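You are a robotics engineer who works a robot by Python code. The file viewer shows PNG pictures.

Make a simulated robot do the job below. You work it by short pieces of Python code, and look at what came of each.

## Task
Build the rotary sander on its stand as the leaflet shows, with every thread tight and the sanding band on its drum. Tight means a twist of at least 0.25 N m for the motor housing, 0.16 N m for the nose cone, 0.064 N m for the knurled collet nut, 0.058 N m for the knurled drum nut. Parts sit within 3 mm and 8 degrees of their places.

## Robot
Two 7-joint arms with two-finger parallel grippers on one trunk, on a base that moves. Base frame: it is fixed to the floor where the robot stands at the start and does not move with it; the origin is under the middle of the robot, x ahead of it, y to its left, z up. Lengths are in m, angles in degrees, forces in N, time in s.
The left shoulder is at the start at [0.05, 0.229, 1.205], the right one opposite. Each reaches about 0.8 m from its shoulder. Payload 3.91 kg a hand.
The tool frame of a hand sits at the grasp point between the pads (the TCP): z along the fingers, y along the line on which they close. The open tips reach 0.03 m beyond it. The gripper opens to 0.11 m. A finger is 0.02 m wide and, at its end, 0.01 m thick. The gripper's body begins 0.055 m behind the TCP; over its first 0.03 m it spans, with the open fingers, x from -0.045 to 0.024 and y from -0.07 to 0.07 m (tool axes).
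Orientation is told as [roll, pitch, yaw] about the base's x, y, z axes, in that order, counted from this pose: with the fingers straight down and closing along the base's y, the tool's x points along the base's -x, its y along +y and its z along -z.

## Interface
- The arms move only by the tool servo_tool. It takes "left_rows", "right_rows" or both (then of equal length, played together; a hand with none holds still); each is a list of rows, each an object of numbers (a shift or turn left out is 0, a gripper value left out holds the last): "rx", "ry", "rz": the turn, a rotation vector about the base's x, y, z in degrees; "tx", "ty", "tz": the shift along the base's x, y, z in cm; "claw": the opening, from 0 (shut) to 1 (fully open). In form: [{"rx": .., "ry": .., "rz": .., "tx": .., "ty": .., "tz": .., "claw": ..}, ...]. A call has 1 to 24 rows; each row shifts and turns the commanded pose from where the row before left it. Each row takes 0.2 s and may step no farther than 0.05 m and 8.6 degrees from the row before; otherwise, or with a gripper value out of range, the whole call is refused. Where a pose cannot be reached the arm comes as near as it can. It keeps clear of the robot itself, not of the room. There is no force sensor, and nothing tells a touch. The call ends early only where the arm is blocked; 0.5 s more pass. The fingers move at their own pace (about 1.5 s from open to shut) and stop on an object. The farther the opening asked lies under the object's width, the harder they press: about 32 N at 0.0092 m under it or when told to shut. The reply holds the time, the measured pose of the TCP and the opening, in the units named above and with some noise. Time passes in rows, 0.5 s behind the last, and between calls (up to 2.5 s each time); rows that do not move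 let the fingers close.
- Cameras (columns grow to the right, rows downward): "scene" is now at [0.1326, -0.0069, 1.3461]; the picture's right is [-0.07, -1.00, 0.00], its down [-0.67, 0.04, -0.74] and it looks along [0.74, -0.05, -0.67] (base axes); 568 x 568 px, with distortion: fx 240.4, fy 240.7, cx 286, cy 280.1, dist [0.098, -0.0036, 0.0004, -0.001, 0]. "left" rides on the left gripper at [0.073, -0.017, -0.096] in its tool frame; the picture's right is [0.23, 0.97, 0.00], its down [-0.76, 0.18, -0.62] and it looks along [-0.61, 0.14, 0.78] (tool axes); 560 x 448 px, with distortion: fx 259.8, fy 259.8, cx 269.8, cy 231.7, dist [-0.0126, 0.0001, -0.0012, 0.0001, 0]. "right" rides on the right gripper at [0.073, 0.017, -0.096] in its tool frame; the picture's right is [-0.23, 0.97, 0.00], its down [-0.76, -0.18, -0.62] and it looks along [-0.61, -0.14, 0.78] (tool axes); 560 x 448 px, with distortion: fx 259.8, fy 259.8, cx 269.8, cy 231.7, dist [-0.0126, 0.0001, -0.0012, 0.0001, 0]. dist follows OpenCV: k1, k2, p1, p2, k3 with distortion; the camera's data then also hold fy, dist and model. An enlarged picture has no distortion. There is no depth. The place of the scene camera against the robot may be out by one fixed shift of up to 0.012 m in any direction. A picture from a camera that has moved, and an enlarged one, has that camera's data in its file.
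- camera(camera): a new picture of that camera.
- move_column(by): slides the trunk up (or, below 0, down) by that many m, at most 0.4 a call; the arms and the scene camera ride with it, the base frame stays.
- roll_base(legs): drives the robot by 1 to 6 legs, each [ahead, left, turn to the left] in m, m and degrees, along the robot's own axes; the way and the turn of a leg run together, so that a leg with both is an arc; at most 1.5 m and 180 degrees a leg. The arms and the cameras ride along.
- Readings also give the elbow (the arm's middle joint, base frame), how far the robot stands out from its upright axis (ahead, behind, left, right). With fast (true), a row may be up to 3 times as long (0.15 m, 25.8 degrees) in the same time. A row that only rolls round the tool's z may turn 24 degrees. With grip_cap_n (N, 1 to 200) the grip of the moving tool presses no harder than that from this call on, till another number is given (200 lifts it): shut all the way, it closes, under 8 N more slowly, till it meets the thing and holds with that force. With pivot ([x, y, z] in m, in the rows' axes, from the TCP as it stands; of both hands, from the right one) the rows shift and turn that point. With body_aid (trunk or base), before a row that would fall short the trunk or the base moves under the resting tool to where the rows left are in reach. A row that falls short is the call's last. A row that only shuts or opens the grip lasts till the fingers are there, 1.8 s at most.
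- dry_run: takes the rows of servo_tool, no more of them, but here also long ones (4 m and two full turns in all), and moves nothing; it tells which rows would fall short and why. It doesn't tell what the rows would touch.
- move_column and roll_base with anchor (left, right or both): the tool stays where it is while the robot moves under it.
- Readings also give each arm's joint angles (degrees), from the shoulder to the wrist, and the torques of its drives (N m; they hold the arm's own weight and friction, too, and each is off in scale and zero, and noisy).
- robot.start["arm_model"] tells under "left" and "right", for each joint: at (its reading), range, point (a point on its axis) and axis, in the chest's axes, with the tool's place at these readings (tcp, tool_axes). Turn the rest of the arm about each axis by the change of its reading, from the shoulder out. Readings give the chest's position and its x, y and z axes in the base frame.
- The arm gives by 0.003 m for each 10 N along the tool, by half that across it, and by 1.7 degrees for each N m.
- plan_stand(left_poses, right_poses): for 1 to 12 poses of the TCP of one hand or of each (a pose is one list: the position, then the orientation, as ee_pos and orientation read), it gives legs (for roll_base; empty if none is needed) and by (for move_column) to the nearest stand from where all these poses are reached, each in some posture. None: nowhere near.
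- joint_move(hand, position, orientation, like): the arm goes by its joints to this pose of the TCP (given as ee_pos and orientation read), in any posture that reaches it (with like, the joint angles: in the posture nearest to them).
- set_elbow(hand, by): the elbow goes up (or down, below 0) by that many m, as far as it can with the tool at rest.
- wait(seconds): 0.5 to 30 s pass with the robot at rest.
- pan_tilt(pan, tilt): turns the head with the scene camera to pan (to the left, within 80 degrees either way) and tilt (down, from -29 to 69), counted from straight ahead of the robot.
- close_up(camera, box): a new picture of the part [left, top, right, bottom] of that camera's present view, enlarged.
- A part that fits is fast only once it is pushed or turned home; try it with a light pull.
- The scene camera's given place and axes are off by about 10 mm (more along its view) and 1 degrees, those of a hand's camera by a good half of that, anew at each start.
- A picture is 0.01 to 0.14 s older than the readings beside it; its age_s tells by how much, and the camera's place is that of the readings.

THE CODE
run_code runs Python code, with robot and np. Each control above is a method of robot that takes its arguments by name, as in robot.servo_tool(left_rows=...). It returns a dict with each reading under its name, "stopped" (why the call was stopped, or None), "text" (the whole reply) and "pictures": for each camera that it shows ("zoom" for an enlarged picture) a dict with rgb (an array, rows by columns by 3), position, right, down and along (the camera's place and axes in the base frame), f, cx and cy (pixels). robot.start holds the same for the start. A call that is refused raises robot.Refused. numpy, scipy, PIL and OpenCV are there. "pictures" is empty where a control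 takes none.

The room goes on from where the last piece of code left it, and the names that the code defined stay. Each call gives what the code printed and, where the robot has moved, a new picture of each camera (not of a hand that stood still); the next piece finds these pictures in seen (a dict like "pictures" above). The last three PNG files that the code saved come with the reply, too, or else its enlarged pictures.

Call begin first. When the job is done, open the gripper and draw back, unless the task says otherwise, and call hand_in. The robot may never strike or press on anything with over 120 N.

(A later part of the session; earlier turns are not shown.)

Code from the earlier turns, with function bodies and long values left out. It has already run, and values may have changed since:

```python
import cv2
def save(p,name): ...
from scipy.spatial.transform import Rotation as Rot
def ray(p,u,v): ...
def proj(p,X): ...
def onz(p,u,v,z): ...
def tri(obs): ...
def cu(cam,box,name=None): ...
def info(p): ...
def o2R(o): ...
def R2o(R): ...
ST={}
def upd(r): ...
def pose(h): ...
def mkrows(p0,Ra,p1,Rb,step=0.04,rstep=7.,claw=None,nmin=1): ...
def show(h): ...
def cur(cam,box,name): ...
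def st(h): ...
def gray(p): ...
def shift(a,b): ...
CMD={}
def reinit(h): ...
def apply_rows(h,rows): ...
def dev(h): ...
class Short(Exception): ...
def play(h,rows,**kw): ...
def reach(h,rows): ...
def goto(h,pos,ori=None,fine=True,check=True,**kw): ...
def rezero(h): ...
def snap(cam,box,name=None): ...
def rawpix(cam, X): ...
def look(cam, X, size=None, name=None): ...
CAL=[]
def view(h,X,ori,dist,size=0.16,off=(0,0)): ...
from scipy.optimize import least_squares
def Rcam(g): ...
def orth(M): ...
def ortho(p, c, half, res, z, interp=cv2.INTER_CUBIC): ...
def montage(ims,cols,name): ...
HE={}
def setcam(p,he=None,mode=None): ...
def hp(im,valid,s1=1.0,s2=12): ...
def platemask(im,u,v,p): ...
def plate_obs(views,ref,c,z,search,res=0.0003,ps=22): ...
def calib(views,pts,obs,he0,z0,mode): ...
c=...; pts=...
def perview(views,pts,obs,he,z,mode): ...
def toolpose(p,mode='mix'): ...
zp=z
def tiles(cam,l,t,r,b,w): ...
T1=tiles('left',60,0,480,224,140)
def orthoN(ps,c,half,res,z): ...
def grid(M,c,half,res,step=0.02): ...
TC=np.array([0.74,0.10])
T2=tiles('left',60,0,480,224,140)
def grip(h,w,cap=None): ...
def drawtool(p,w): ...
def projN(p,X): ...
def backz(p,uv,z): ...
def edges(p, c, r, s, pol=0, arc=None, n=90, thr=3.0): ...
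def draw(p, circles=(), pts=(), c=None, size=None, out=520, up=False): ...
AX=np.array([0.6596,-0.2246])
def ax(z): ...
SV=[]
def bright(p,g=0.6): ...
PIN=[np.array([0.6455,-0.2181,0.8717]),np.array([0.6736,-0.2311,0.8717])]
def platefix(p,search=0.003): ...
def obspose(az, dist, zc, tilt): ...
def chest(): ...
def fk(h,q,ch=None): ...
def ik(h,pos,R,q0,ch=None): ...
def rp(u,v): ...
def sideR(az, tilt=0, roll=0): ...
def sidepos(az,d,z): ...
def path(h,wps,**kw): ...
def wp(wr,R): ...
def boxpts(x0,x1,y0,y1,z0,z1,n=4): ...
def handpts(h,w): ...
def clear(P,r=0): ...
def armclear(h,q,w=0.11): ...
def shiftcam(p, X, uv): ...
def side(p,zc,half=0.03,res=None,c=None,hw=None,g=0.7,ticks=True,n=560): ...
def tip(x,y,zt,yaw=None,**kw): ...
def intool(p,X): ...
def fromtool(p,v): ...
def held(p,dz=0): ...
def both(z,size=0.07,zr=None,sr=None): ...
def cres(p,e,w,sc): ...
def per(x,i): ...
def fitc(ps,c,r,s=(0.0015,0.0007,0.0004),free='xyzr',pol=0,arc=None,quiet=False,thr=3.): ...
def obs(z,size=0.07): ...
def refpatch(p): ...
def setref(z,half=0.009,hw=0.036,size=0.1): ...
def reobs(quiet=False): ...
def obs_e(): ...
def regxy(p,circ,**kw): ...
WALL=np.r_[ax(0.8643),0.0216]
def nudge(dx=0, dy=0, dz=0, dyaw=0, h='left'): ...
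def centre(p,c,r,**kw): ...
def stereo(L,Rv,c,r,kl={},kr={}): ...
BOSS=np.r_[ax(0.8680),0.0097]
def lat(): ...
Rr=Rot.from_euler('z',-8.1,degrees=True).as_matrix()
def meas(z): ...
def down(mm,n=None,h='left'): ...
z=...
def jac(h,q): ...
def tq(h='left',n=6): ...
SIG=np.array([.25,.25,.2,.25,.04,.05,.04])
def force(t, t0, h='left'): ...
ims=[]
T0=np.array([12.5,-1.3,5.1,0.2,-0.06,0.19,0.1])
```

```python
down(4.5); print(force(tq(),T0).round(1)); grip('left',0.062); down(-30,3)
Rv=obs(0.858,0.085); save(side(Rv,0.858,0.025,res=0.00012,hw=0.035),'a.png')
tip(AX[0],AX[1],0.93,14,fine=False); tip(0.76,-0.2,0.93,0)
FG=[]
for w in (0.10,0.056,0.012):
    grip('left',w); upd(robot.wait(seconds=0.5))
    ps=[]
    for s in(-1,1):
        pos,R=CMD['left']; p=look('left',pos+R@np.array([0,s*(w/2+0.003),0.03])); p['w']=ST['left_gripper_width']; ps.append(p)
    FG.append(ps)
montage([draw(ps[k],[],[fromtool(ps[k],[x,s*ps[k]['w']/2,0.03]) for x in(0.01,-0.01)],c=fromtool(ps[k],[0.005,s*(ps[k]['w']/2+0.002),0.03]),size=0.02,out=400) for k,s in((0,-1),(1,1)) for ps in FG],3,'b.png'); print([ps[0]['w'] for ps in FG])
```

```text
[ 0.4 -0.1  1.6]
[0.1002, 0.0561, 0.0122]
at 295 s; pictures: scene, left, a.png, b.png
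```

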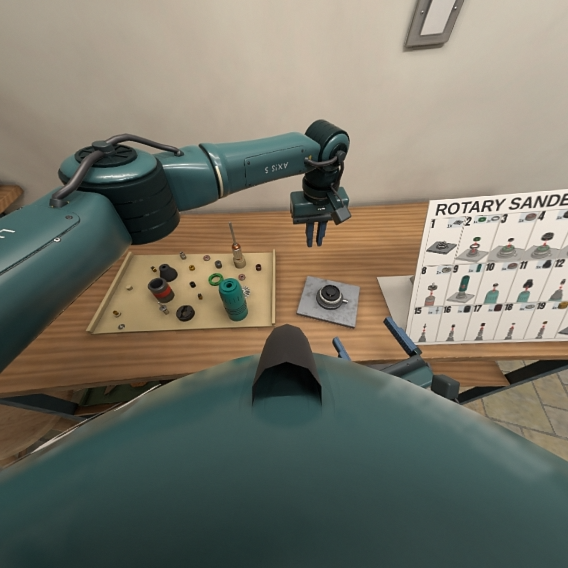

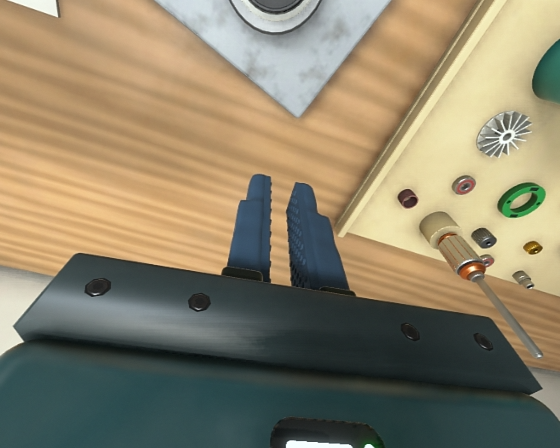

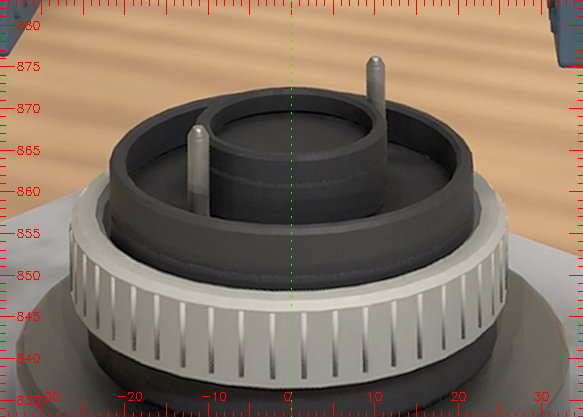

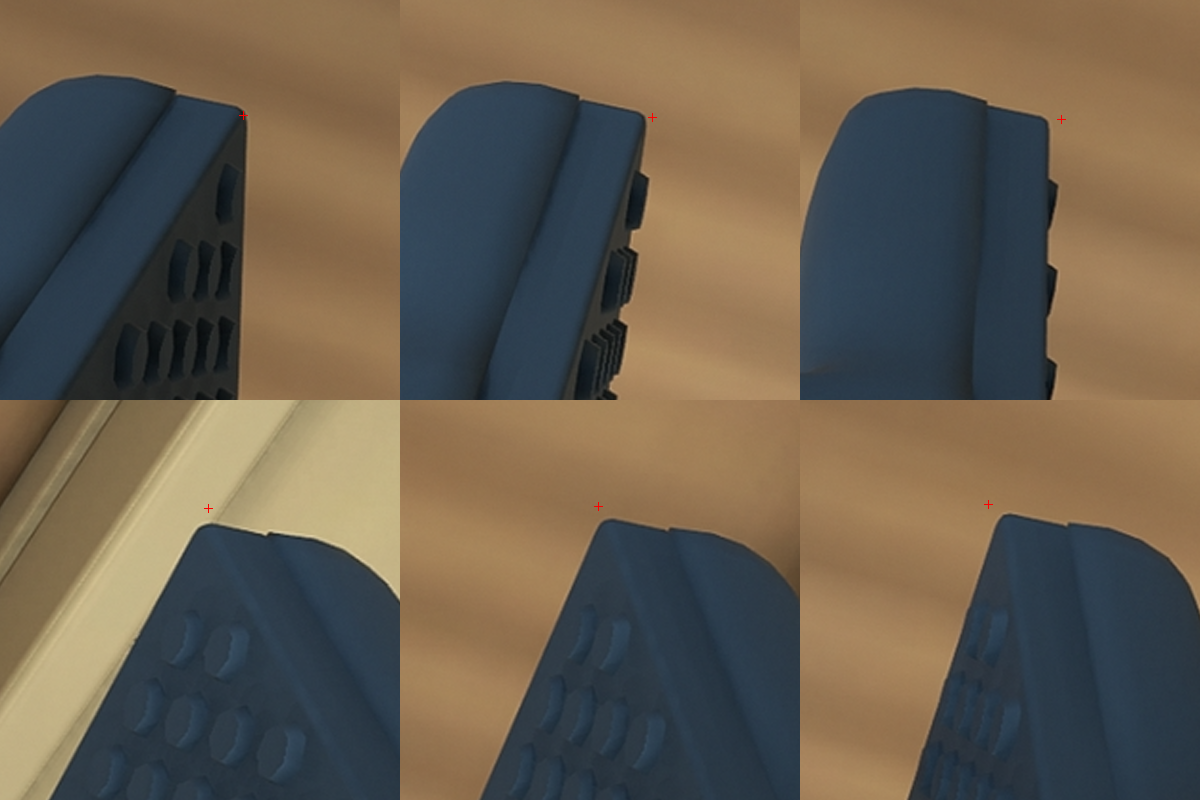

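```python
FO=[]
for (k,s,row),uvs in zip(((0,-1,0),(1,1,1)),([(176,91),(579,96),(987,102)],[(269,533),(670,528),(1069,523)])):
    for i,uv in enumerate(uvs):
        p=FG[i][k]; cc=fromtool(p,[0.005,s*(p['w']/2+0.002),0.03]); u=proj(p,cc); w=0.02*p['f']/((cc-p['position'])@p['along'])
        q=u-w/2+np.array([uv[0]-400*i,uv[1]-400*row])*w/400
        FO.append((s,p['w'],(q[0]-p['cx'])/p['f'],(q[1]-p['cy'])/p['f']))
def calib2(views,pts,obs_,he0,z0,FO):
    vi=obs_[:,0].astype(int); k=obs_[:,1].astype(int)
    dn=np.array([[(o[2]-views[i]['cx'])/views[i]['f'],(o[3]-views[i]['cy'])/views[i]['f'],1] for i,o in zip(vi,obs_)])
    TP=[toolpose(p,'mix') for p in views]; nv=len(views)
    def f(x,full=False):
        t=he0[0]+x[:3]/1000; Rc=he0[1]@Rot.from_rotvec(x[3:6],degrees=True).as_matrix(); z=z0+x[6]/1000
        dv=x[10:].reshape(nv,6)
        Ps=np.array([T[0]+d[:3]/1000 for T,d in zip(TP,dv)])[vi]; Rs=np.array([Rot.from_rotvec(d[3:],degrees=True).as_matrix()@T[1] for T,d in zip(TP,dv)])[vi]
        o=Ps+Rs@t; d=np.einsum('nij,nj->ni',Rs,dn@Rc.T); X=(o+d*((z-o[:,2])/d[:,2])[:,None])[:,:2]
        M=np.stack([np.bincount(k,X[:,a],len(pts))/(np.bincount(k,minlength=len(pts))+1e-9) for a in(0,1)],1)
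        e=(X-M[k])*1000
        ef=[]
        for s,w,a,b in FO:
            d=Rc.T@(np.array([0.0098+x[7]/1000,s*(w/2+0.0037+x[8]/1000),0.0299+x[9]/1000])-t); ef+=[(d[0]/d[2]-a)*140,(d[1]/d[2]-b)*140]
        if full: return e,np.array(ef),t,Rc,z
        return np.r_[e.ravel()/0.25,np.array(ef)/0.07,x[7]/0.3,x[8]/3,x[9]/0.3,(dv/[.4,.4,.4,.1,.1,.07]).ravel()]
    s=least_squares(f,np.zeros(10+6*nv),loss='soft_l1'); e,ef,t,Rc,z=f(s.x,True)
    print(s.x[:10].round(2),'plate',np.median(abs(e)).round(3),'fingers',ef.round(2),'view sd',s.x[10:].reshape(nv,6).std(0).round(2),t,z)
    return (t,Rc),z
he,z=calib2(CAL,pts,obs_L if 'obs_L' in globals() else plate_obs(CAL,CAL[5],c,zp,0.002)[1],HE['left'],zp,FO) if False else (None,None)
ptsL,obsL=plate_obs(CAL,CAL[5],c,zp,0.002)
he,z=calib2(CAL,ptsL,obsL,HE['left'],zp,FO)
```

```text
[ 1.02 -1.13 -1.33 -0.2   0.37 -0.53 -0.    0.21  0.37  0.1 ] plate 0.047 fingers [-0.03 -0.02  0.12  0.03 -0.06  0.01  0.03 -0.01 -0.02  0.   -0.01  0.01] view sd [0.3  0.33 0.43 0.04 0.03 0.04] [ 0.0723 -0.0207 -0.0976] 0.8336810845259404
at 295 s; pictures: none, as the robot has not moved
```

```python
HE['left']=he
for p in CAL+T1+T2+SV: setcam(p)
print(tri([(CAL[0],318,268),(CAL[1],304,271),(CAL[10],298,229)]),tri([(CAL[0],303,369),(CAL[1],238,351),(CAL[10],372,133)]))
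grip('left',0.05); ims=[]
for yaw in(-8.1,81.9,171.9):
    tip(0.76,-0.16,0.90,yaw); x,y,hd=ST['robot x, y, heading']; d=Rr.T@(CMD['left'][0]-[x,y,0]); print(yaw,ST['stands out'][0]-d[0])
    p=look('right',[0.76,-0.16,1.0],size=0.4) ; ims.append(side(p,1.0,0.11,res=0.0005,hw=0.14,c=[0.76,-0.16]))
    p=cu('scene',[240,110,400,270]); ims.append(cv2.resize(p['rgb'],(440,440)))
montage(ims[1::2],3,'a.png')
```

```text
(array([ 0.6456, -0.218 ,  0.8719]), [0.32, 0.34, 0.16]) (array([ 0.6741, -0.2308,  0.8718]), [0.36, 0.33, 0.07])
-8.1 0.049912282908234795
81.9 0.0589122829082348
171.9 0.10491228290823484
at 304 s; pictures: scene, left, a.png
```

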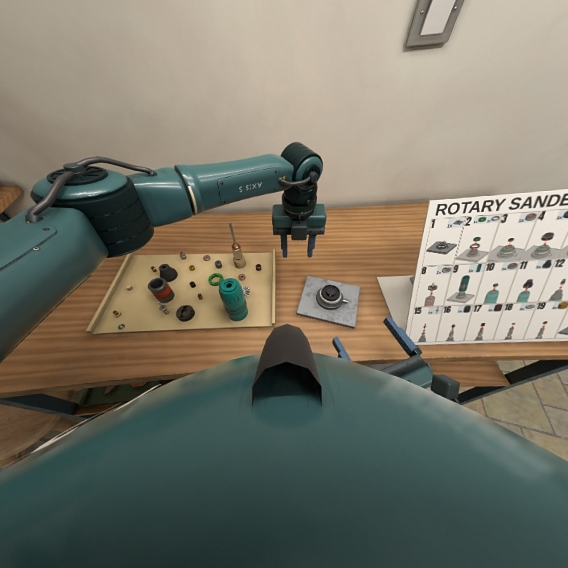

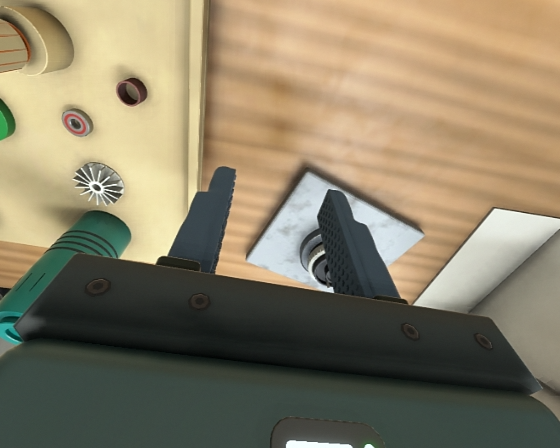

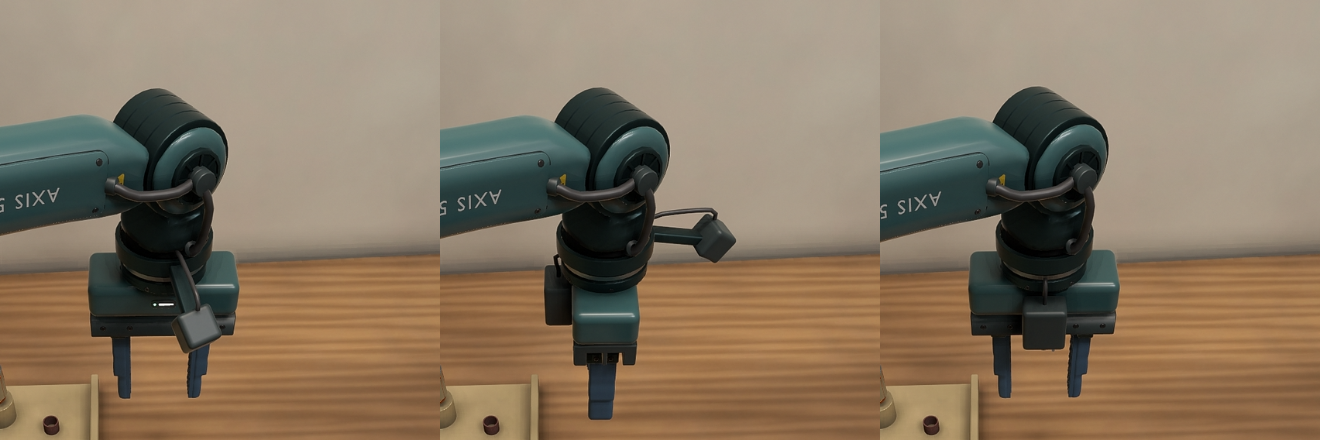

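```python
save(grid(orthoN(T2,TC,0.22,0.0004,0.824),TC,0.22,0.0004)[130:950],'a.png')
```

```text
at 304 s; pictures: a.png
```

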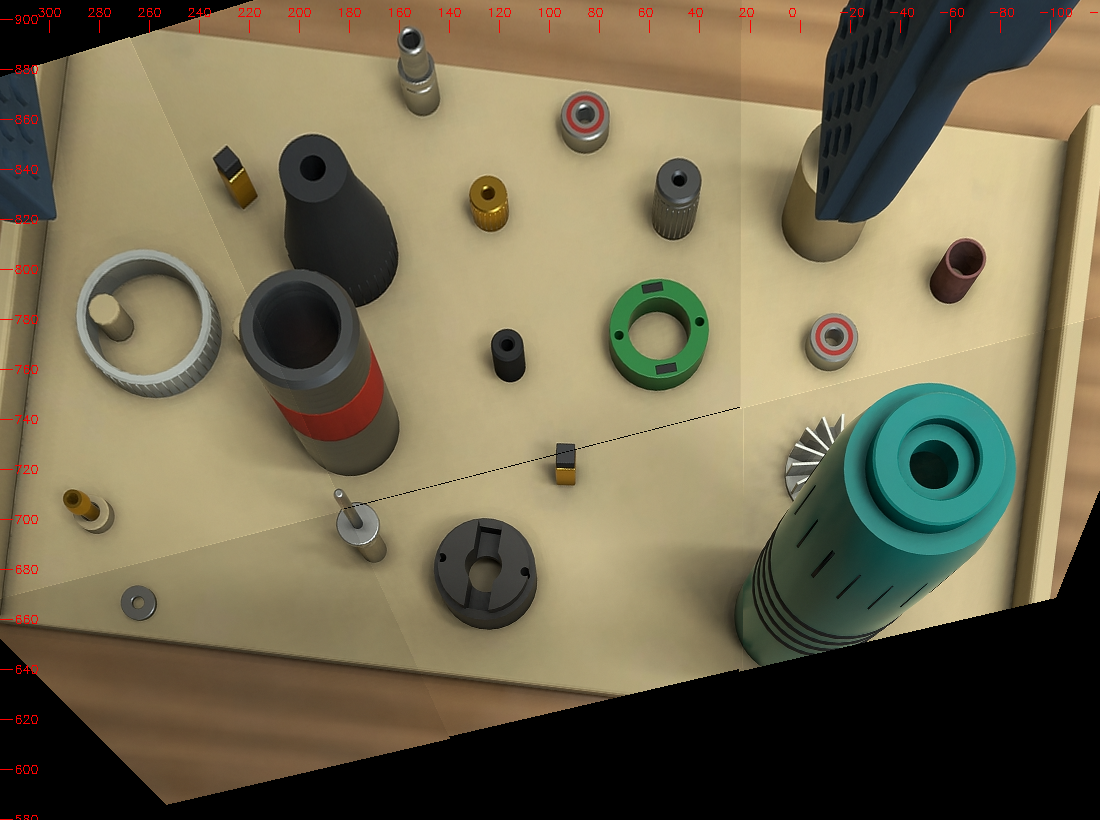

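```python
def op(col,row,z): return np.array([0.74+(549.5-(row+130))*0.0004,0.10+(549.5-col)*0.0004,z])
picks=dict(board=((658,359),(659,328)),bearA=((831,365),(834,337)),bearB=((587,143),(585,114)),cnut=((681,236),(679,180)),dnut=((491,227),(488,193)),drum=((509,386),(507,344)),cone=((331,280),(312,168)),stator=((322,490),(296,324)),brushA=((566,499),(566,452)),brushB=((238,208),(227,156)),holder=((485,604),(484,566)),mandrel=((356,623),(339,493)),collet=((84,537),(72,499)),washer=((141,608),(138,603)),band=((961,305),(965,257)))
PT={}
for k,(a,b) in picks.items():
    X,e=tri([(T1[0],*proj(T1[0],op(*a,0.825))),(T2[0],*proj(T2[0],op(*b,0.824)))]); PT[k]=X; print(k,(X*1000).round(1),e[0])
# from the foot in one view and the top along its ray
def foot_top(p,foot,top):
    o,d=ray(p,*proj(p,top)); t=((foot[:2]-o[:2])@d[:2])/(d[:2]@d[:2]); return o+t*d
PT['nose']=foot_top(T2[0],op(423,97,.824),op(411,40,.824)); PT['housing']=foot_top(T2[0],np.array([0.659,0.004,.824]),op(940,460,.824)); PT['arm']=foot_top(T1[0],op(823,222,.824),op(1065,302,.825)); PT['fan']=np.array([0.712,-0.011,0.832])
for k in('nose','housing','arm'): print(k,PT[k])
tip(0.76,-0.16,0.99,100,fine=False); tip(0.74,-0.05,0.99,0,fine=False); tip(*PT['board'][:2],0.99,-22,fine=False)
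tip(*PT['board'][:2],0.86,-22); V=look('left',PT['board'],size=0.06); save(draw(V,[np.r_[PT['board'],0.0194]]),'a.png'); show('left')
```

```text
board [767.1  58.2 836.9] 0.57
bearA [764.4  -9.  835.7] 0.57
bearB [850.5  86.  835.4] 0.07
cnut [815.5  51.5 845.8] 0.28
dnut [818.1 123.1 837.6] 0.18
drum [757.9 115.9 841.3] 0.53
cone [801.8 179.9 865. ] 0.25
stator [734.8 178.8 883.1] 0.2
brushA [715.9  94.  843.8] 0.89
brushB [825.8 219.  844.3] 0.25
holder [674.6 124.8 840.7] 0.74
mandrel [685.6 168.7 873.8] 0.66
collet [699.9 279.  840.7] 0.36
washer [665.6 262.7 826.9] 0.11
band [789.  -55.4 843.1] 0.52
nose [0.869  0.1508 0.8443]
housing [0.6585 0.0035 0.9435]
arm [ 0.8132 -0.0078  0.9736]
left [0.7675, 0.0601, 0.8902] [0.2, -0.3, -22.5] w 0.0501 q [76.3, 37.3, -92.8, 85.5, -100.5, 78.0, -144.9] t 312.2
at 312 s; pictures: scene, left, a.png
```

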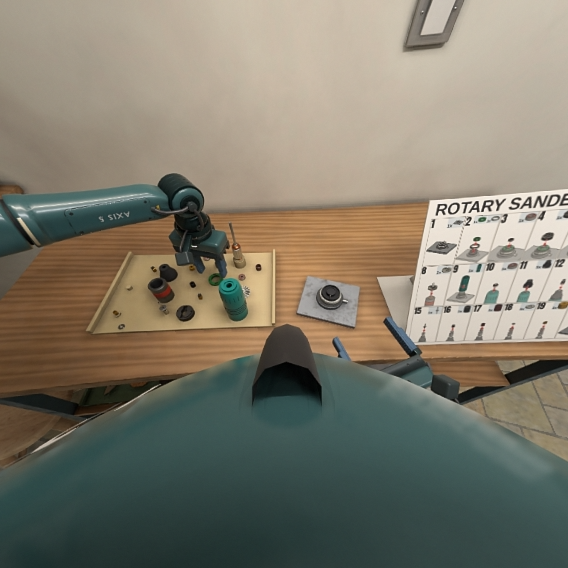

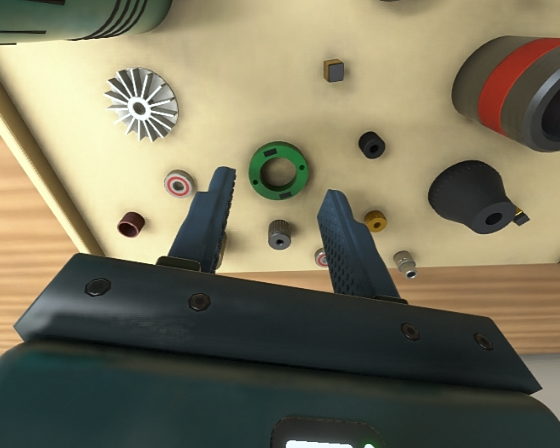

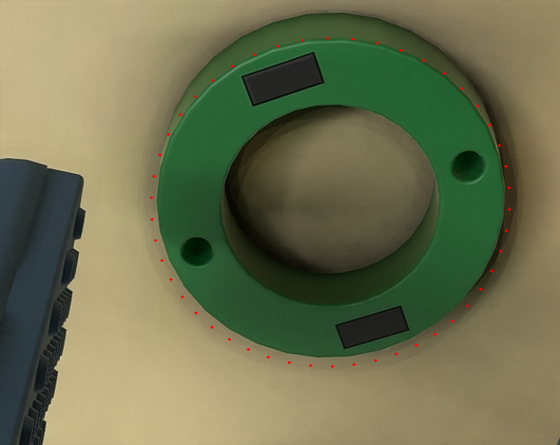

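```python
b=fitc(V,np.r_[PT['board'][:2],0.832],0.0192,free='xyr',s=(0.003,0.001,0.0005),arc=(80,280))
def touch(maxmm=8,thr=2.0,step=1.0,n=4):
    t0=tq(n=6); tot=0
    while tot<maxmm:
        down(step,1); tot+=step; F=force(tq(n=n),t0)
        if F[2]>thr: print('touch after',tot,'F',F.round(1),'tip z cmd',round(CMD['left'][0][2]*1000-30,1)); return F
    print('no touch',F.round(1)); return None
tip(b[0],b[1],0.828); F=touch()
V=look('left',b[:3],size=0.06); zt=fromtool(V,[0,0,0.03])[2]
bt=fitc(V,np.r_[b[:2],zt+0.008],0.019,free='xyr',s=(0.003,0.001,0.0005),arc=(80,280))
bb=fitc(V,np.r_[bt[:2],zt],bt[3],free='xy',s=(0.002,0.001,0.0005),arc=(-70,70))
save(draw(V,[bt,bb]),'a.png'); print(zt)
```

```text
circle [768.9   58.11 832.    19.39] n 50 inl 50 mad 0.022
touch after 3.0 F [-0.3  0.7  4.2] tip z cmd 825.0
circle [767.26  58.45 833.    18.88] n 50 inl 48 mad 0.027
circle [767.52  58.39 825.    18.88] n 35 inl 34 mad 0.038
0.8250002422152184
at 320 s; pictures: scene, left, a.png
```

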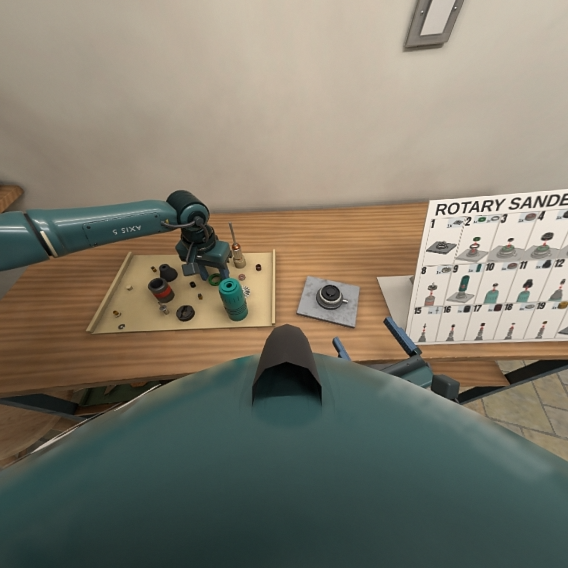

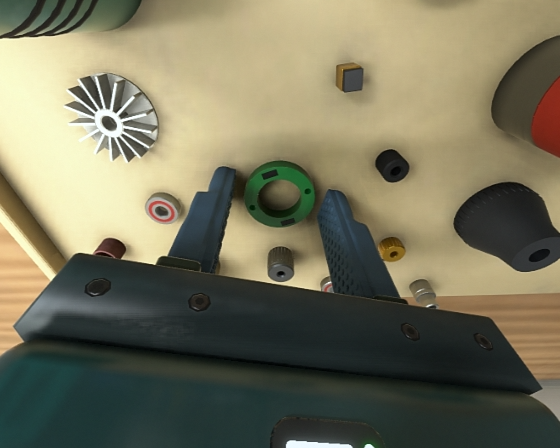

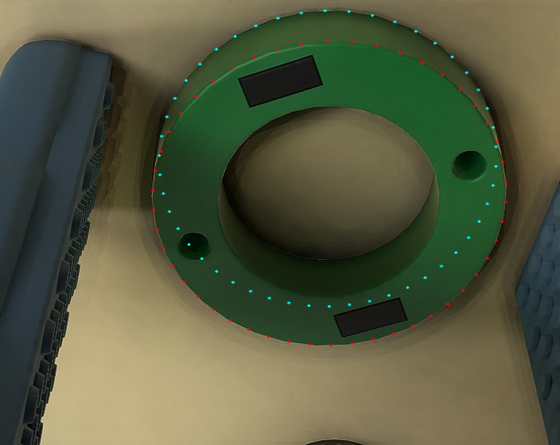

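```python
def holes(p,z,guess,r=0.0017):
    H=[fitc(p,np.r_[g[:2],z],r,free='xyr',pol=1,s=(0.0009,0.0005,0.0003),thr=1.5)[:3] for g in guess]; d=H[0]-H[1]
    print('spacing',np.linalg.norm(d)*1000,'angle',np.degrees(np.arctan2(d[1],d[0])),'mid',(H[0]+H[1])*500); return H
Hs=holes(V,0.833,[onz(V,469,166,0.833),onz(V,194,246,0.833)])
Ht=[intool(V,h) for h in Hs]
tip(0.7674,0.0584,0.8312); V=look('left',bt[:3],size=0.06)
f=fitc(V,np.r_[bt[:2],0.834],0.01888,free='xyz',s=(0.003,0.001,0.0005),arc=(80,280)); print(intool(V,f[:3])*1000)
```

```text
circle [764.7   73.68 833.     1.74] n 90 inl 86 mad 0.026
circle [770.02  43.06 833.     1.77] n 90 inl 81 mad 0.022
spacing 31.081521504576198 angle 99.85860702523725 mid [767.359   58.3733 833.    ]
circle [766.97  57.98 835.27  18.88] n 50 inl 49 mad 0.026
[ 0.3357 -0.6011 25.9314]
at 321 s; pictures: scene, left, 971_zoom.png
```

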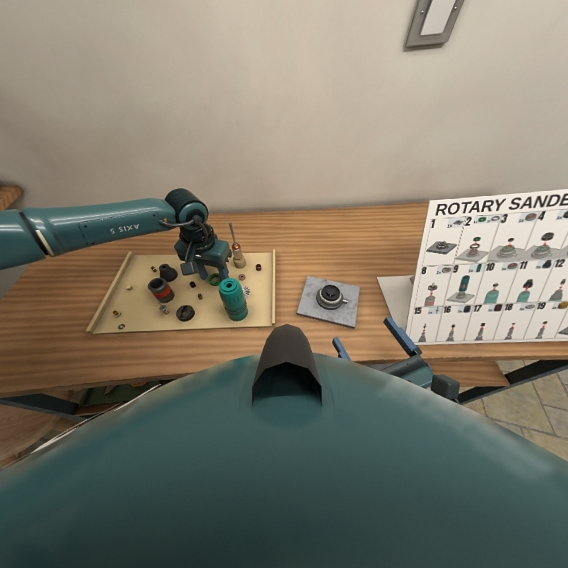

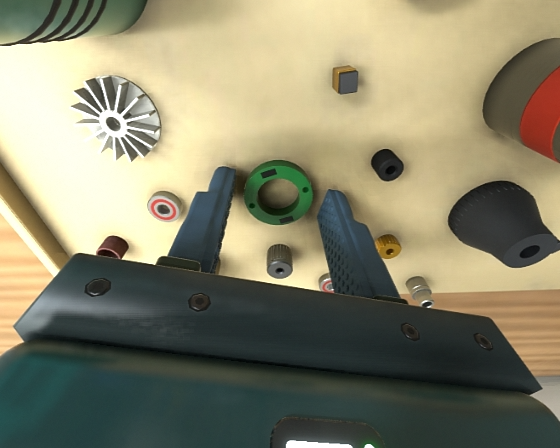

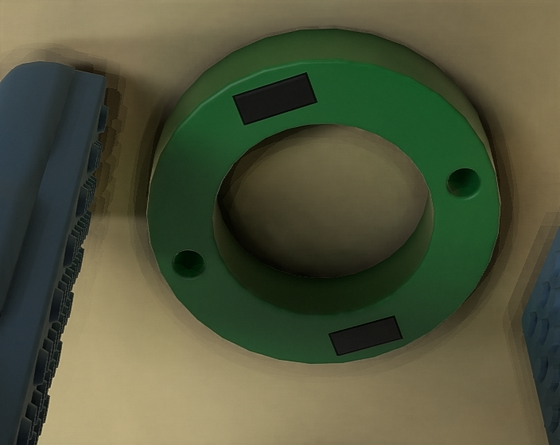

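```python
play('left',[dict(tz=0.1,ty=-0.04)]); print(grip('left',0.025,cap=15)); down(-10,2)
def heldfit(r,zt,size=0.06,xy=(0,0),**kw):
    pos,R=CMD['left']; X=pos+R@np.array([xy[0],xy[1],zt]); p=look('left',X,size=size)
    kw.setdefault('s',(0.003,0.001,0.0005)); f=fitc(p,fromtool(p,[xy[0],xy[1],zt]),r,free=kw.pop('free','xyz'),**kw); v=intool(p,f[:3]); print('in tool',(v*1000).round(2),'w',ST['left_gripper_width']); return p,f,v
V,f,HELD=heldfit(0.01888,0.027,arc=[(110,250)])
def rot2(v,a): return Rot.from_euler('z',a,degrees=True).apply(v)
u=np.array([np.cos(np.radians(99.86)),np.sin(np.radians(99.86)),0])*0.01554
Hs=holes(V,f[2],[f[:3]+u,f[:3]-u]); Ht=[intool(V,h) for h in Hs]; print(np.array(Ht)*1000)
tip(0.7674,0.0584,0.99,fine=False); tip(AX[0],AX[1],0.99,33.4,fine=False); tip(AX[0],AX[1],0.885,33.4)
L=look('left',ax(0.88),size=0.075); reobs(); Rv=obs(0.875,0.07)
montage([draw(bright(L),[BOSS],PIN,c=ax(0.88),size=0.06,out=560,up=True),side(Rv,0.875,0.027)],2,'a.png')
```

```text
0.0371
circle [767.15  57.99 844.77  18.88] n 35 inl 35 mad 0.015
in tool [ 0.32 -0.16 27.43] w 0.0371
circle [764.59  73.3  844.77   1.79] n 90 inl 69 mad 0.044
circle [769.79  42.53 844.77   1.8 ] n 89 inl 76 mad 0.026
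spacing 31.204446103789422 angle 99.60344551744208 mid [767.1879  57.9125 844.7731]
[[  8.5113  13.026   27.4228]
 [ -7.9954 -13.4551  27.4288]]
observer drift mm 0.05 0.1 cc 0.8
at 328 s; pictures: scene, left, a.png
```

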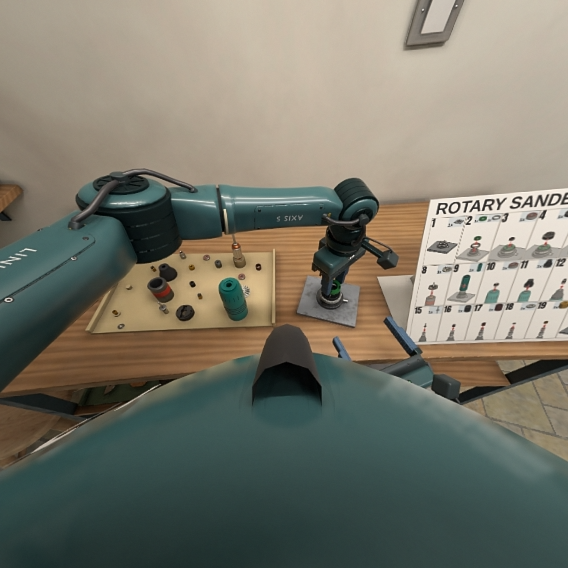

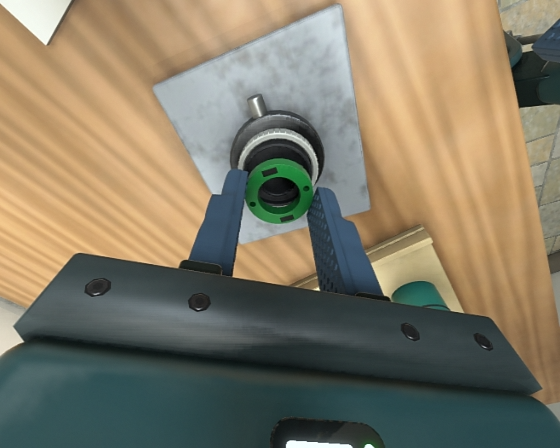

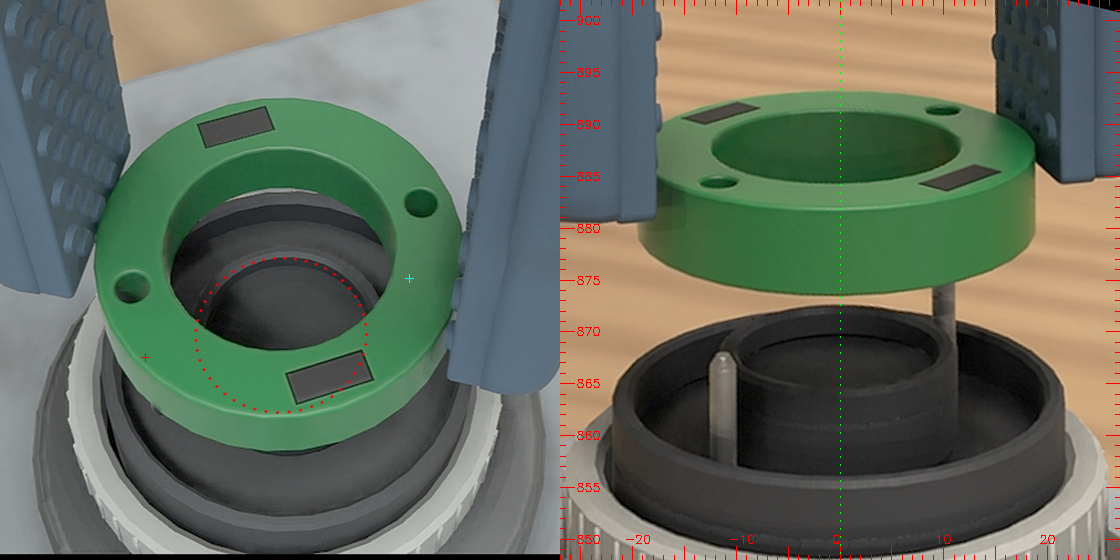

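```python
def fitm(p,circs,s=(0.0015,0.0007,0.0004),quiet=False):
    # several circles about one axis: (z,r,kwargs); gives the axis
    v=AX*1000.
    k=np.linalg.norm(p['position']-ax(circs[0][0]))/p['f']*1000
    for ss in s:
        E=[edges(p,np.r_[v/1000,z],r,ss,kw.get('pol',0),kw.get('arc'),thr=kw.get('thr',1.5)) for z,r,kw in circs]
        f=lambda x:np.concatenate([cres(p,e,np.r_[x/1000,c_[0],c_[1]],k) for e,c_ in zip(E,circs) if len(e)])
        v=least_squares(f,v,loss='cauchy',f_scale=max(0.06,ss*1000/6)).x
    e=f(v)
    if not quiet: print('axis off',(v-AX*1000).round(2),[len(x) for x in E],'inl',int((abs(e)<0.12).sum()),'mad',np.median(abs(e)).round(3))
    return v/1000
def regm(p,circs,**kw):
    v=fitm(p,circs,**kw); p['position']=p['position']-np.r_[v-AX,0]; return [np.r_[AX,z,r] for z,r,_ in circs]
for p in SV:
    setcam(p); regxy(p,WALL,pol=1,arc=(110,250),quiet=True,s=(0.003,0.001,0.0005))
    fitc(p,ax(0.8643),0.0199,free='xyr',pol=1,thr=1,s=(0.0007,0.0004)); fitc(p,ax(0.868),0.0097,free='xyr',pol=1,thr=1,s=(0.0007,0.0004))
```

```text
circle [ 659.6  -224.92  864.3    20.  ] n 86 inl 56 mad 0.082
circle [ 659.64 -224.75  868.      9.87] n 90 inl 65 mad 0.052
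circle [ 659.67 -224.81  864.3    19.87] n 88 inl 62 mad 0.064
circle [ 659.65 -224.67  868.      9.86] n 90 inl 66 mad 0.05
circle [ 659.65 -224.62  864.3    19.68] n 89 inl 88 mad 0.022
circle [ 659.76 -224.6   868.      9.7 ] n 90 inl 90 mad 0.015
at 328 s; pictures: none, as the robot has not moved
```

```python
STAND=[(0.8643,0.0198,dict(pol=1,arc=(-60,60),thr=1)),(0.868,0.00975,dict(pol=1,arc=(140,220),thr=1))]
def meas_board(zt):
    L=look('left',ax(zt-0.008),size=0.075); Rv=obs(zt-0.01,0.07); cs=regm(L,STAND)
    X,fa,fb=stereo(L,Rv,ax(zt),0.0119,dict(quiet=True),dict(quiet=True,s=(0.003,0.001,0.0005),arc=(-90,90)))
    a=fitc(L,X,0.01888,free='xyr',arc=(110,250)); 
    print('by the hand',(fromtool(L,HELD)-ax(0))*1000)
    return L,Rv,X,cs+[fa],fb
L,Rv,X,cs,fb=meas_board(0.8878)
u=np.array([np.cos(np.radians(155.2)),np.sin(np.radians(155.2)),0])*0.01554
Hs=holes(L,X[2],[X+u,X-u]); print('pins angle',np.degrees(np.arctan2(*(PIN[0]-PIN[1])[[1,0]])))
for h,pn in zip(Hs,PIN): print('s hole',(h-ax(0))@obs_e()*1000,'s pin',(pn-ax(0))@obs_e()*1000)
montage([draw(bright(L),cs,PIN,c=ax(0.88),size=0.06,out=560,up=True),draw(bright(Rv),[fb],PIN+Hs,c=ax(0.88),size=0.05,out=560)],2,'a.png')
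```

```text
axis off [ 0.66 -0.67] [30, 20] inl 37 mad 0.063
part [ 658.62 -224.55  888.29] offset [-0.98  0.05] miss 0.02 tool [ 0.88  0.6  26.7 ]
circle [ 658.59 -224.56  888.29   18.78] n 35 inl 34 mad 0.014
by the hand [ -0.0936  -0.2724 887.5735]
circle [ 644.53 -218.12  888.29    1.75] n 90 inl 86 mad 0.026
circle [ 672.69 -231.01  888.29    1.74] n 90 inl 90 mad 0.011
spacing 30.971296162582227 angle 155.39329762419374 mid [ 658.6058 -224.5662  888.2945]
pins angle 155.17316011786943
s hole -10.977932439810123 s pin -10.682611639134427
s hole 10.27558816851374 s pin 10.650507462556025
at 328 s; pictures: a.png
```

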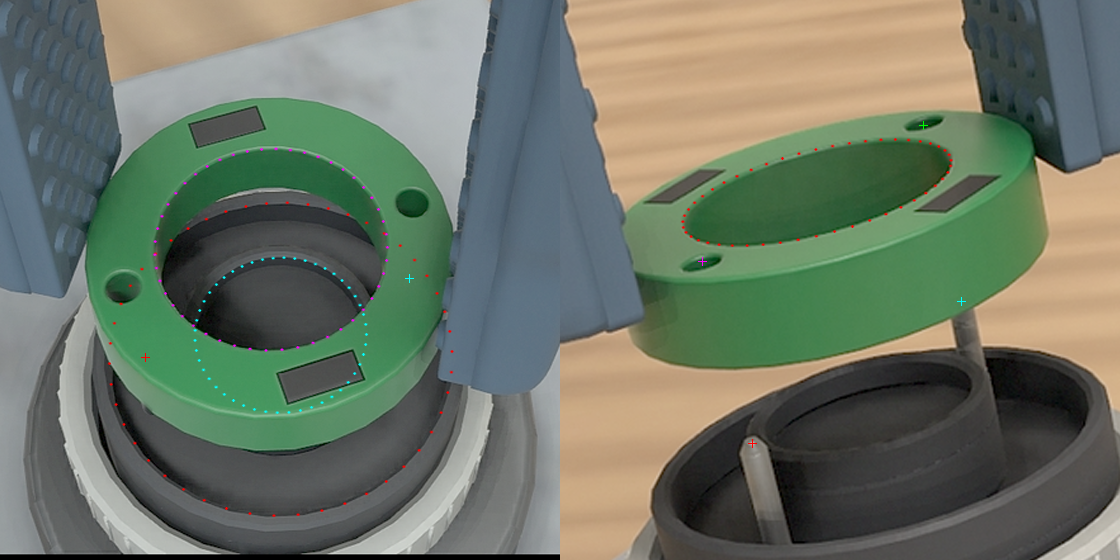

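```python
def held(p,dz=0): return p['position']+toolpose(p)[1]@(HELD+[0,0,dz]-HE['left'][0])
play('left',[dict(tx=0.1,tz=-0.3),dict(tz=-0.4)])
L,Rv,X,cs,fb=meas_board(0.8813); print((held(L)-ax(0))*1000)
montage([draw(bright(L),cs,PIN,c=ax(0.875),size=0.06,out=560,up=True),side(Rv,0.872,0.025)],2,'a.png')
```

```text
axis off [ 1.11 -0.48] [30, 20] inl 36 mad 0.071
part [ 659.3  -224.57  880.94] offset [-0.3   0.03] miss 0.0 tool [ 1.16  0.73 27.06]
circle [ 659.27 -224.56  880.94   18.84] n 35 inl 35 mad 0.019
by the hand [  0.8951  -0.2494 880.5733]
[ -0.2148   0.2302 880.5733]
at 329 s; pictures: scene, left, a.png
```

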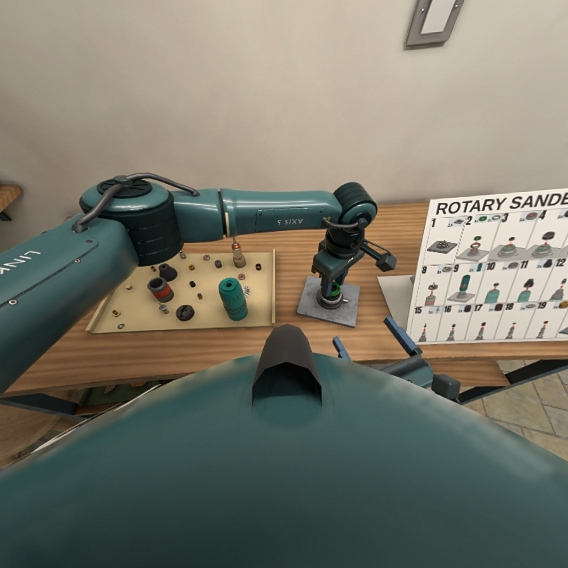

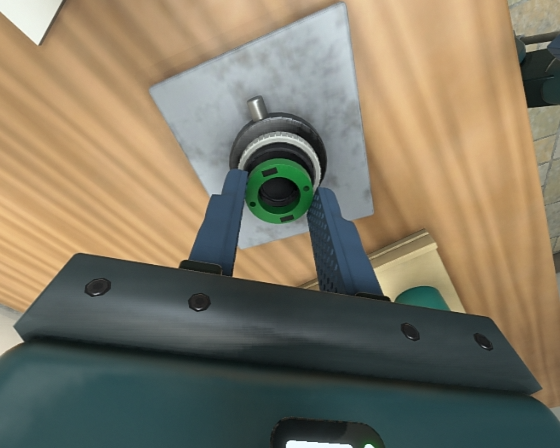

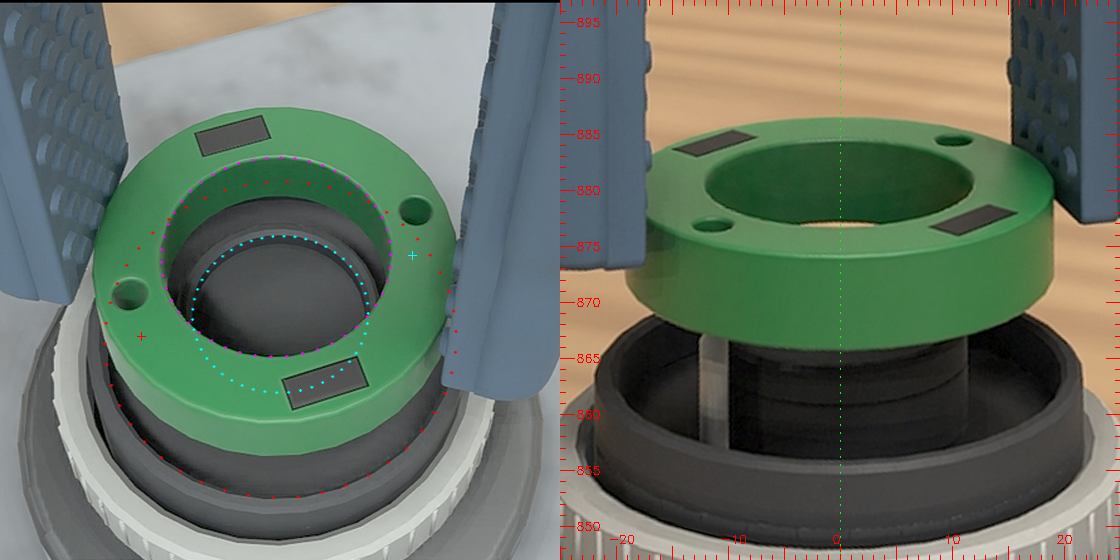

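```python
def insert(maxmm,step=1.0,fmax=4.,n=3,t0=None,log=True):
    global T0
    if t0 is None: T0=tq(n=8)
    tot=0; out=[]
    while tot<maxmm-1e-6:
        s=min(step,maxmm-tot); down(s,1); tot+=s; F=force(tq(n=n),T0); out.append('%.0f:(%.1f,%.1f,%.1f)'%(tot,*F))
        if F[2]>fmax or np.hypot(*F[:2])>5: break
    if log: print(' '.join(out))
    print('tip z cmd',round(CMD['left'][0][2]*1000-30,1),'dev',dev('left')[:3].round(1)); return tot,F
def peek(z,half=0.025,name='a.png',lsize=0.06):
    L=look('left',ax(z),size=lsize*1.25); Rv=obs(z,half*2.8)
    montage([draw(bright(L),c=ax(z),size=lsize,out=480,up=True),side(Rv,z,half,n=480)],2,name); return L,Rv
insert(16,fmax=6); L,Rv=peek(0.866)
```

```text
1:(-0.1,0.1,-0.1) 2:(-0.1,0.2,0.3) 3:(0.0,0.0,0.4) 4:(-0.0,-0.1,0.2) 5:(-0.0,0.2,0.4) 6:(0.1,0.1,-0.0) 7:(-0.1,0.1,-0.2) 8:(-0.1,0.2,0.6) 9:(-0.0,0.3,-0.0) 10:(-0.1,0.1,0.3) 11:(-0.0,0.2,0.4) 12:(0.0,0.3,0.3) 13:(-0.1,0.3,0.2) 14:(0.2,0.4,2.4) 15:(0.2,0.6,5.1) 16:(0.1,0.6,5.1)
tip z cmd 862.0 dev [-0.7 -0.1  3.3]
at 353 s; pictures: scene, left, a.png
```

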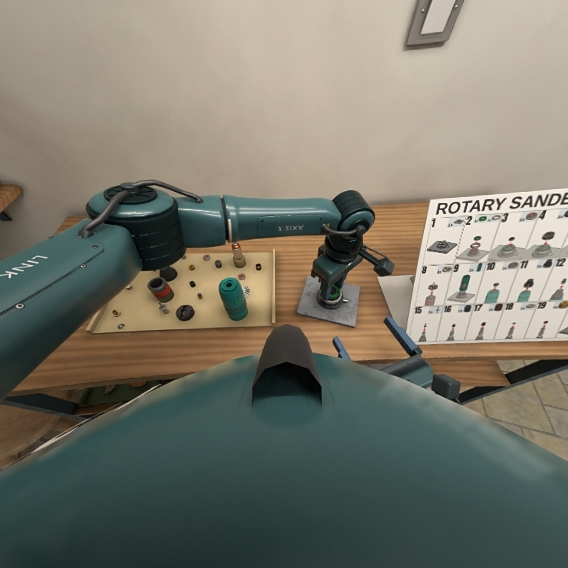

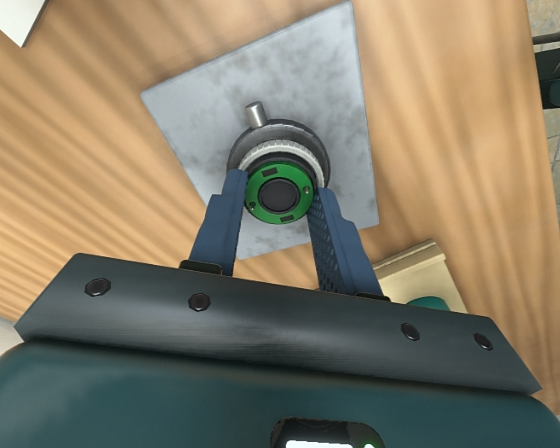

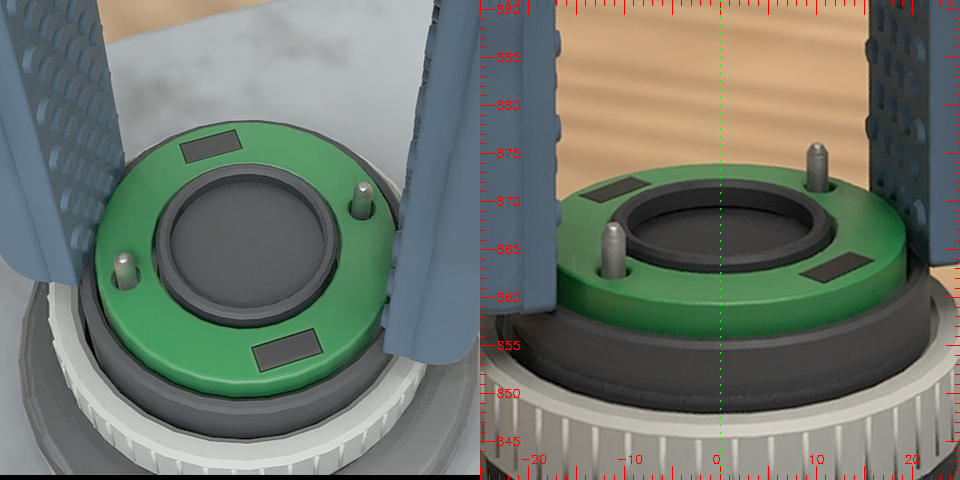

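```python
down(-2); grip('left',0.044); down(-12,3)
def topz(r,z,zr=None,size=0.07,**kw):
    Rv=obs(zr or z,size); kw.setdefault('s',(0.002,0.001,0.0005)); f=fitc(Rv,ax(z),r,free=kw.pop('free','z'),**kw); return Rv,f
Rv,f=topz(0.0189,0.8675,arc=(130,230))
p0=CMD['left'][0]; tip(p0[0],p0[1],0.876,-25); grip('left',0.027); tip(p0[0],p0[1],0.869)
insert(7,fmax=12); Rv=obs(0.866,0.07); save(side(Rv,0.866,0.022,n=440),'a.png'); down(-25,3)
Rv,f=topz(0.0189,0.8675,arc=(130,230))
L=look('left',ax(0.867),size=0.07); montage([draw(bright(L),c=ax(0.867),size=0.06,out=480,up=True),side(Rv,0.866,0.025,n=480)],2,'b.png')
```

```text
circle [ 659.6  -224.6   867.32   18.9 ] n 25 inl 24 mad 0.032
1:(-0.0,0.0,-0.1) 2:(0.3,0.4,0.7) 3:(0.1,0.4,2.9) 4:(0.1,0.8,4.5) 5:(-0.1,1.2,6.6) 6:(-0.1,1.7,8.9) 7:(-0.3,2.1,10.3)
tip z cmd 862.0 dev [-0.7  1.4  5.6]
circle [ 659.6  -224.6   867.18   18.9 ] n 25 inl 23 mad 0.045
at 373 s; pictures: scene, left, a.png, b.png
```

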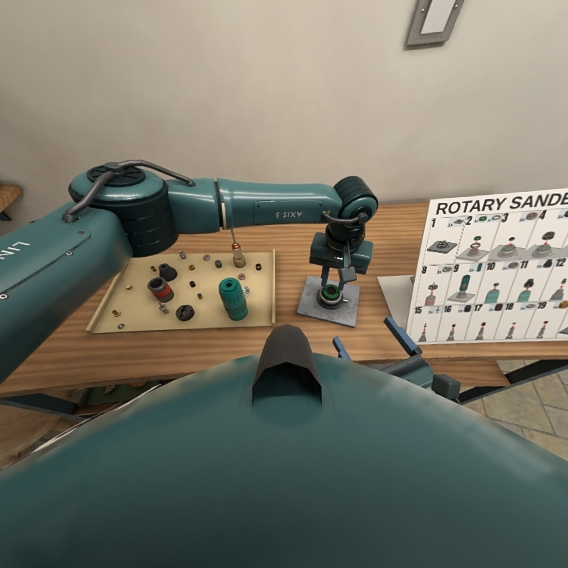

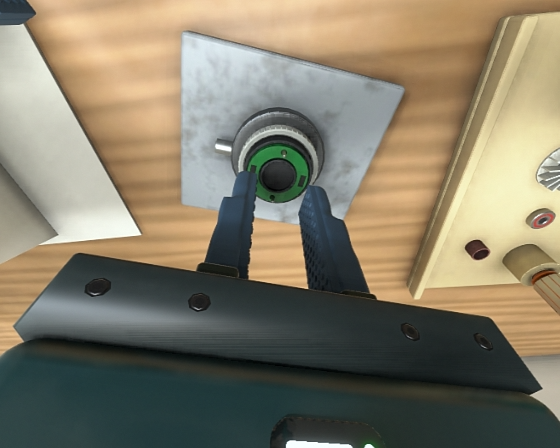

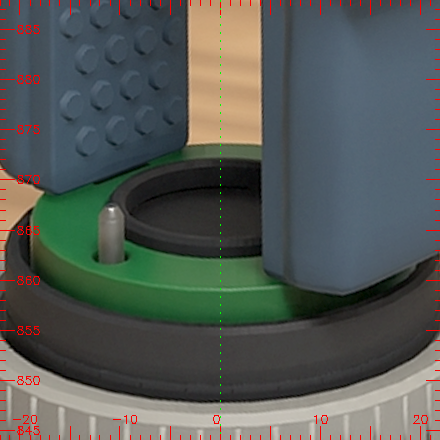

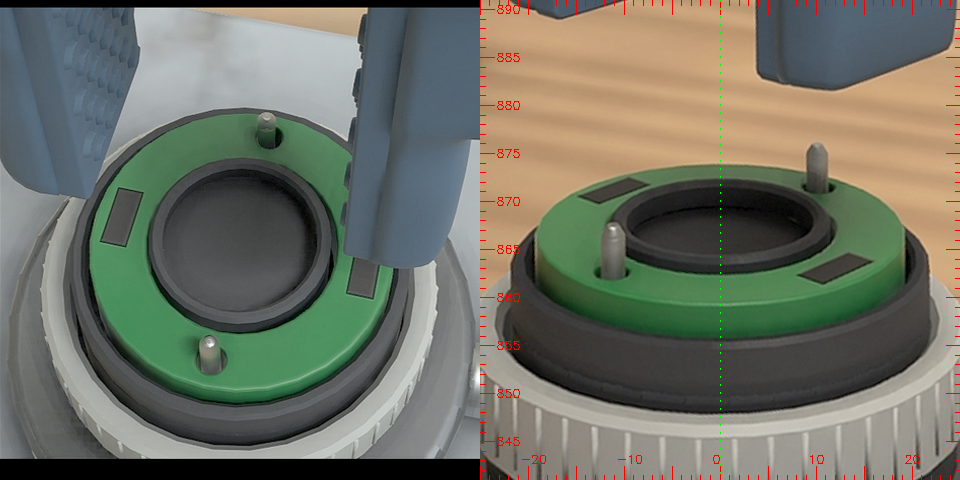

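```python
TZ=0.8258
CYL=dict(bearA=[(0.0095,0.833)],bearB=[(0.0095,0.833)],cnut=[(0.009,0.844)],dnut=[(0.0075,0.836)],drum=[(0.006,0.84)],cone=[(0.022,0.845),(0.014,0.865)],stator=[(0.02,0.883)],brushA=[(0.005,0.843)],brushB=[(0.005,0.843)],holder=[(0.02,0.84)],mandrel=[(0.008,0.855),(0.002,0.874)],collet=[(0.007,0.84)],washer=[(0.007,0.828)],band=[(0.008,0.842)],nose=[(0.007,0.847)],housing=[(0.026,0.944)],arm=[(0.012,0.91),(0.003,0.975)],fan=[(0.019,0.836)],armbase=[(0.017,0.85)],peg1=[(0.006,0.836)],peg2=[(0.006,0.836)])
PT['armbase']=PT['arm'].copy(); PT['peg1']=np.array([0.773,0.271,0.836]); PT['peg2']=np.array([0.767,0.216,0.836])
RIMS=[(np.array([0.66,0.313]),np.array([0.90,0.287])),(np.array([0.61,-0.083]),np.array([0.845,-0.107]))]
def handclear(xy,zt,yaw,w,skip=()):
    R=o2R([0,0,yaw]); bx=[(-.01,.01,w/2,w/2+.011,-.055,.03),(-.01,.01,-w/2-.011,-w/2,-.055,.03),(-.011,.011,w/2,w/2+.017,-.055,.012),(-.011,.011,-w/2-.017,-w/2,-.055,.012),(-.05,.025,-.061,.061,-.2,-.055),(.025,.107,-.045,.01,-.17,-.08)]
    best=(9,None); items=[(k,PT[k][:2],r,zz) for k,v in CYL.items() if k not in skip for r,zz in v]
    items+=[('rim',a+(b-a)*s,0.005,0.839) for a,b in RIMS for s in np.linspace(0,1,40)]
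    for k,c_,r,zz in items:
        v=R.T@(np.r_[c_,zz]-np.r_[xy[:2],zt+0.03])
        for x0,x1,y0,y1,z0,z1 in bx:
            d=np.hypot(max(x0-v[0],0,v[0]-x1),max(y0-v[1],0,v[1]-y1))-r; dz=v[2]-z1
            dd=d if dz<=0 else np.hypot(max(d,0),dz)
            if dd<best[0]: best=(dd,k)
    return round(best[0]*1000),best[1]
def yaws(name,w,zt=TZ,skip=()):
    print(name,' '.join('%d:%d%s'%(y,*handclear(PT[name],zt,y,w,(name,)+tuple(skip))) for y in range(-30,271,15)))
yaws('bearA',0.03); yaws('bearB',0.03); yaws('holder',0.05); yaws('brushA',0.02); yaws('brushB',0.02)
```

```text
bearA -30:-26housing -15:-26housing 0:-23housing 15:-3arm 30:-3arm 45:-3arm 60:-3arm 75:-3arm 90:-3arm 105:-3arm 120:-3arm 135:-3arm 150:-3arm 165:-3arm 180:-3arm 195:-2arm 210:6arm 225:1arm 240:-3arm 255:-3arm 270:-3arm
bearB -30:7cnut -15:8cnut 0:15cnut 15:12dnut 30:12dnut 45:-3arm 60:-3arm 75:-1arm 90:15cnut 105:8cnut 120:7cnut 135:8cnut 150:7cnut 165:8cnut 180:15cnut 195:11arm 210:12dnut 225:12dnut 240:11dnut 255:14dnut 270:15cnut
holder -30:-6mandrel -15:-5mandrel 0:-6mandrel 15:3mandrel 30:6brushA 45:3housing 60:-20housing 75:-12housing 90:-10housing 105:11housing 120:13mandrel 135:4mandrel 150:-6mandrel 165:-5mandrel 180:-6mandrel 195:3mandrel 210:6brushA 225:4brushA 240:4brushA 255:5brushA 270:15brushA
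brushA -30:14drum -15:16housing 0:11holder 15:2housing 30:-21housing 45:-26housing 60:-26housing 75:-4housing 90:6holder 105:11holder 120:15drum 135:13drum 150:14drum 165:15housing 180:4housing 195:5housing 210:4holder 225:5holder 240:6holder 255:4holder 270:6holder
brushB -30:-3cone -15:-5cone 0:-4cone 15:1cone 30:7cone 45:12cone 60:14cone 75:11cone 90:6cone 105:0cone 120:-5cone 135:-4cone 150:-3cone 165:-5cone 180:-4cone 195:1cone 210:7cone 225:12cone 240:14cone 255:11cone 270:6cone
at 373 s; pictures: none, as the robot has not moved
```

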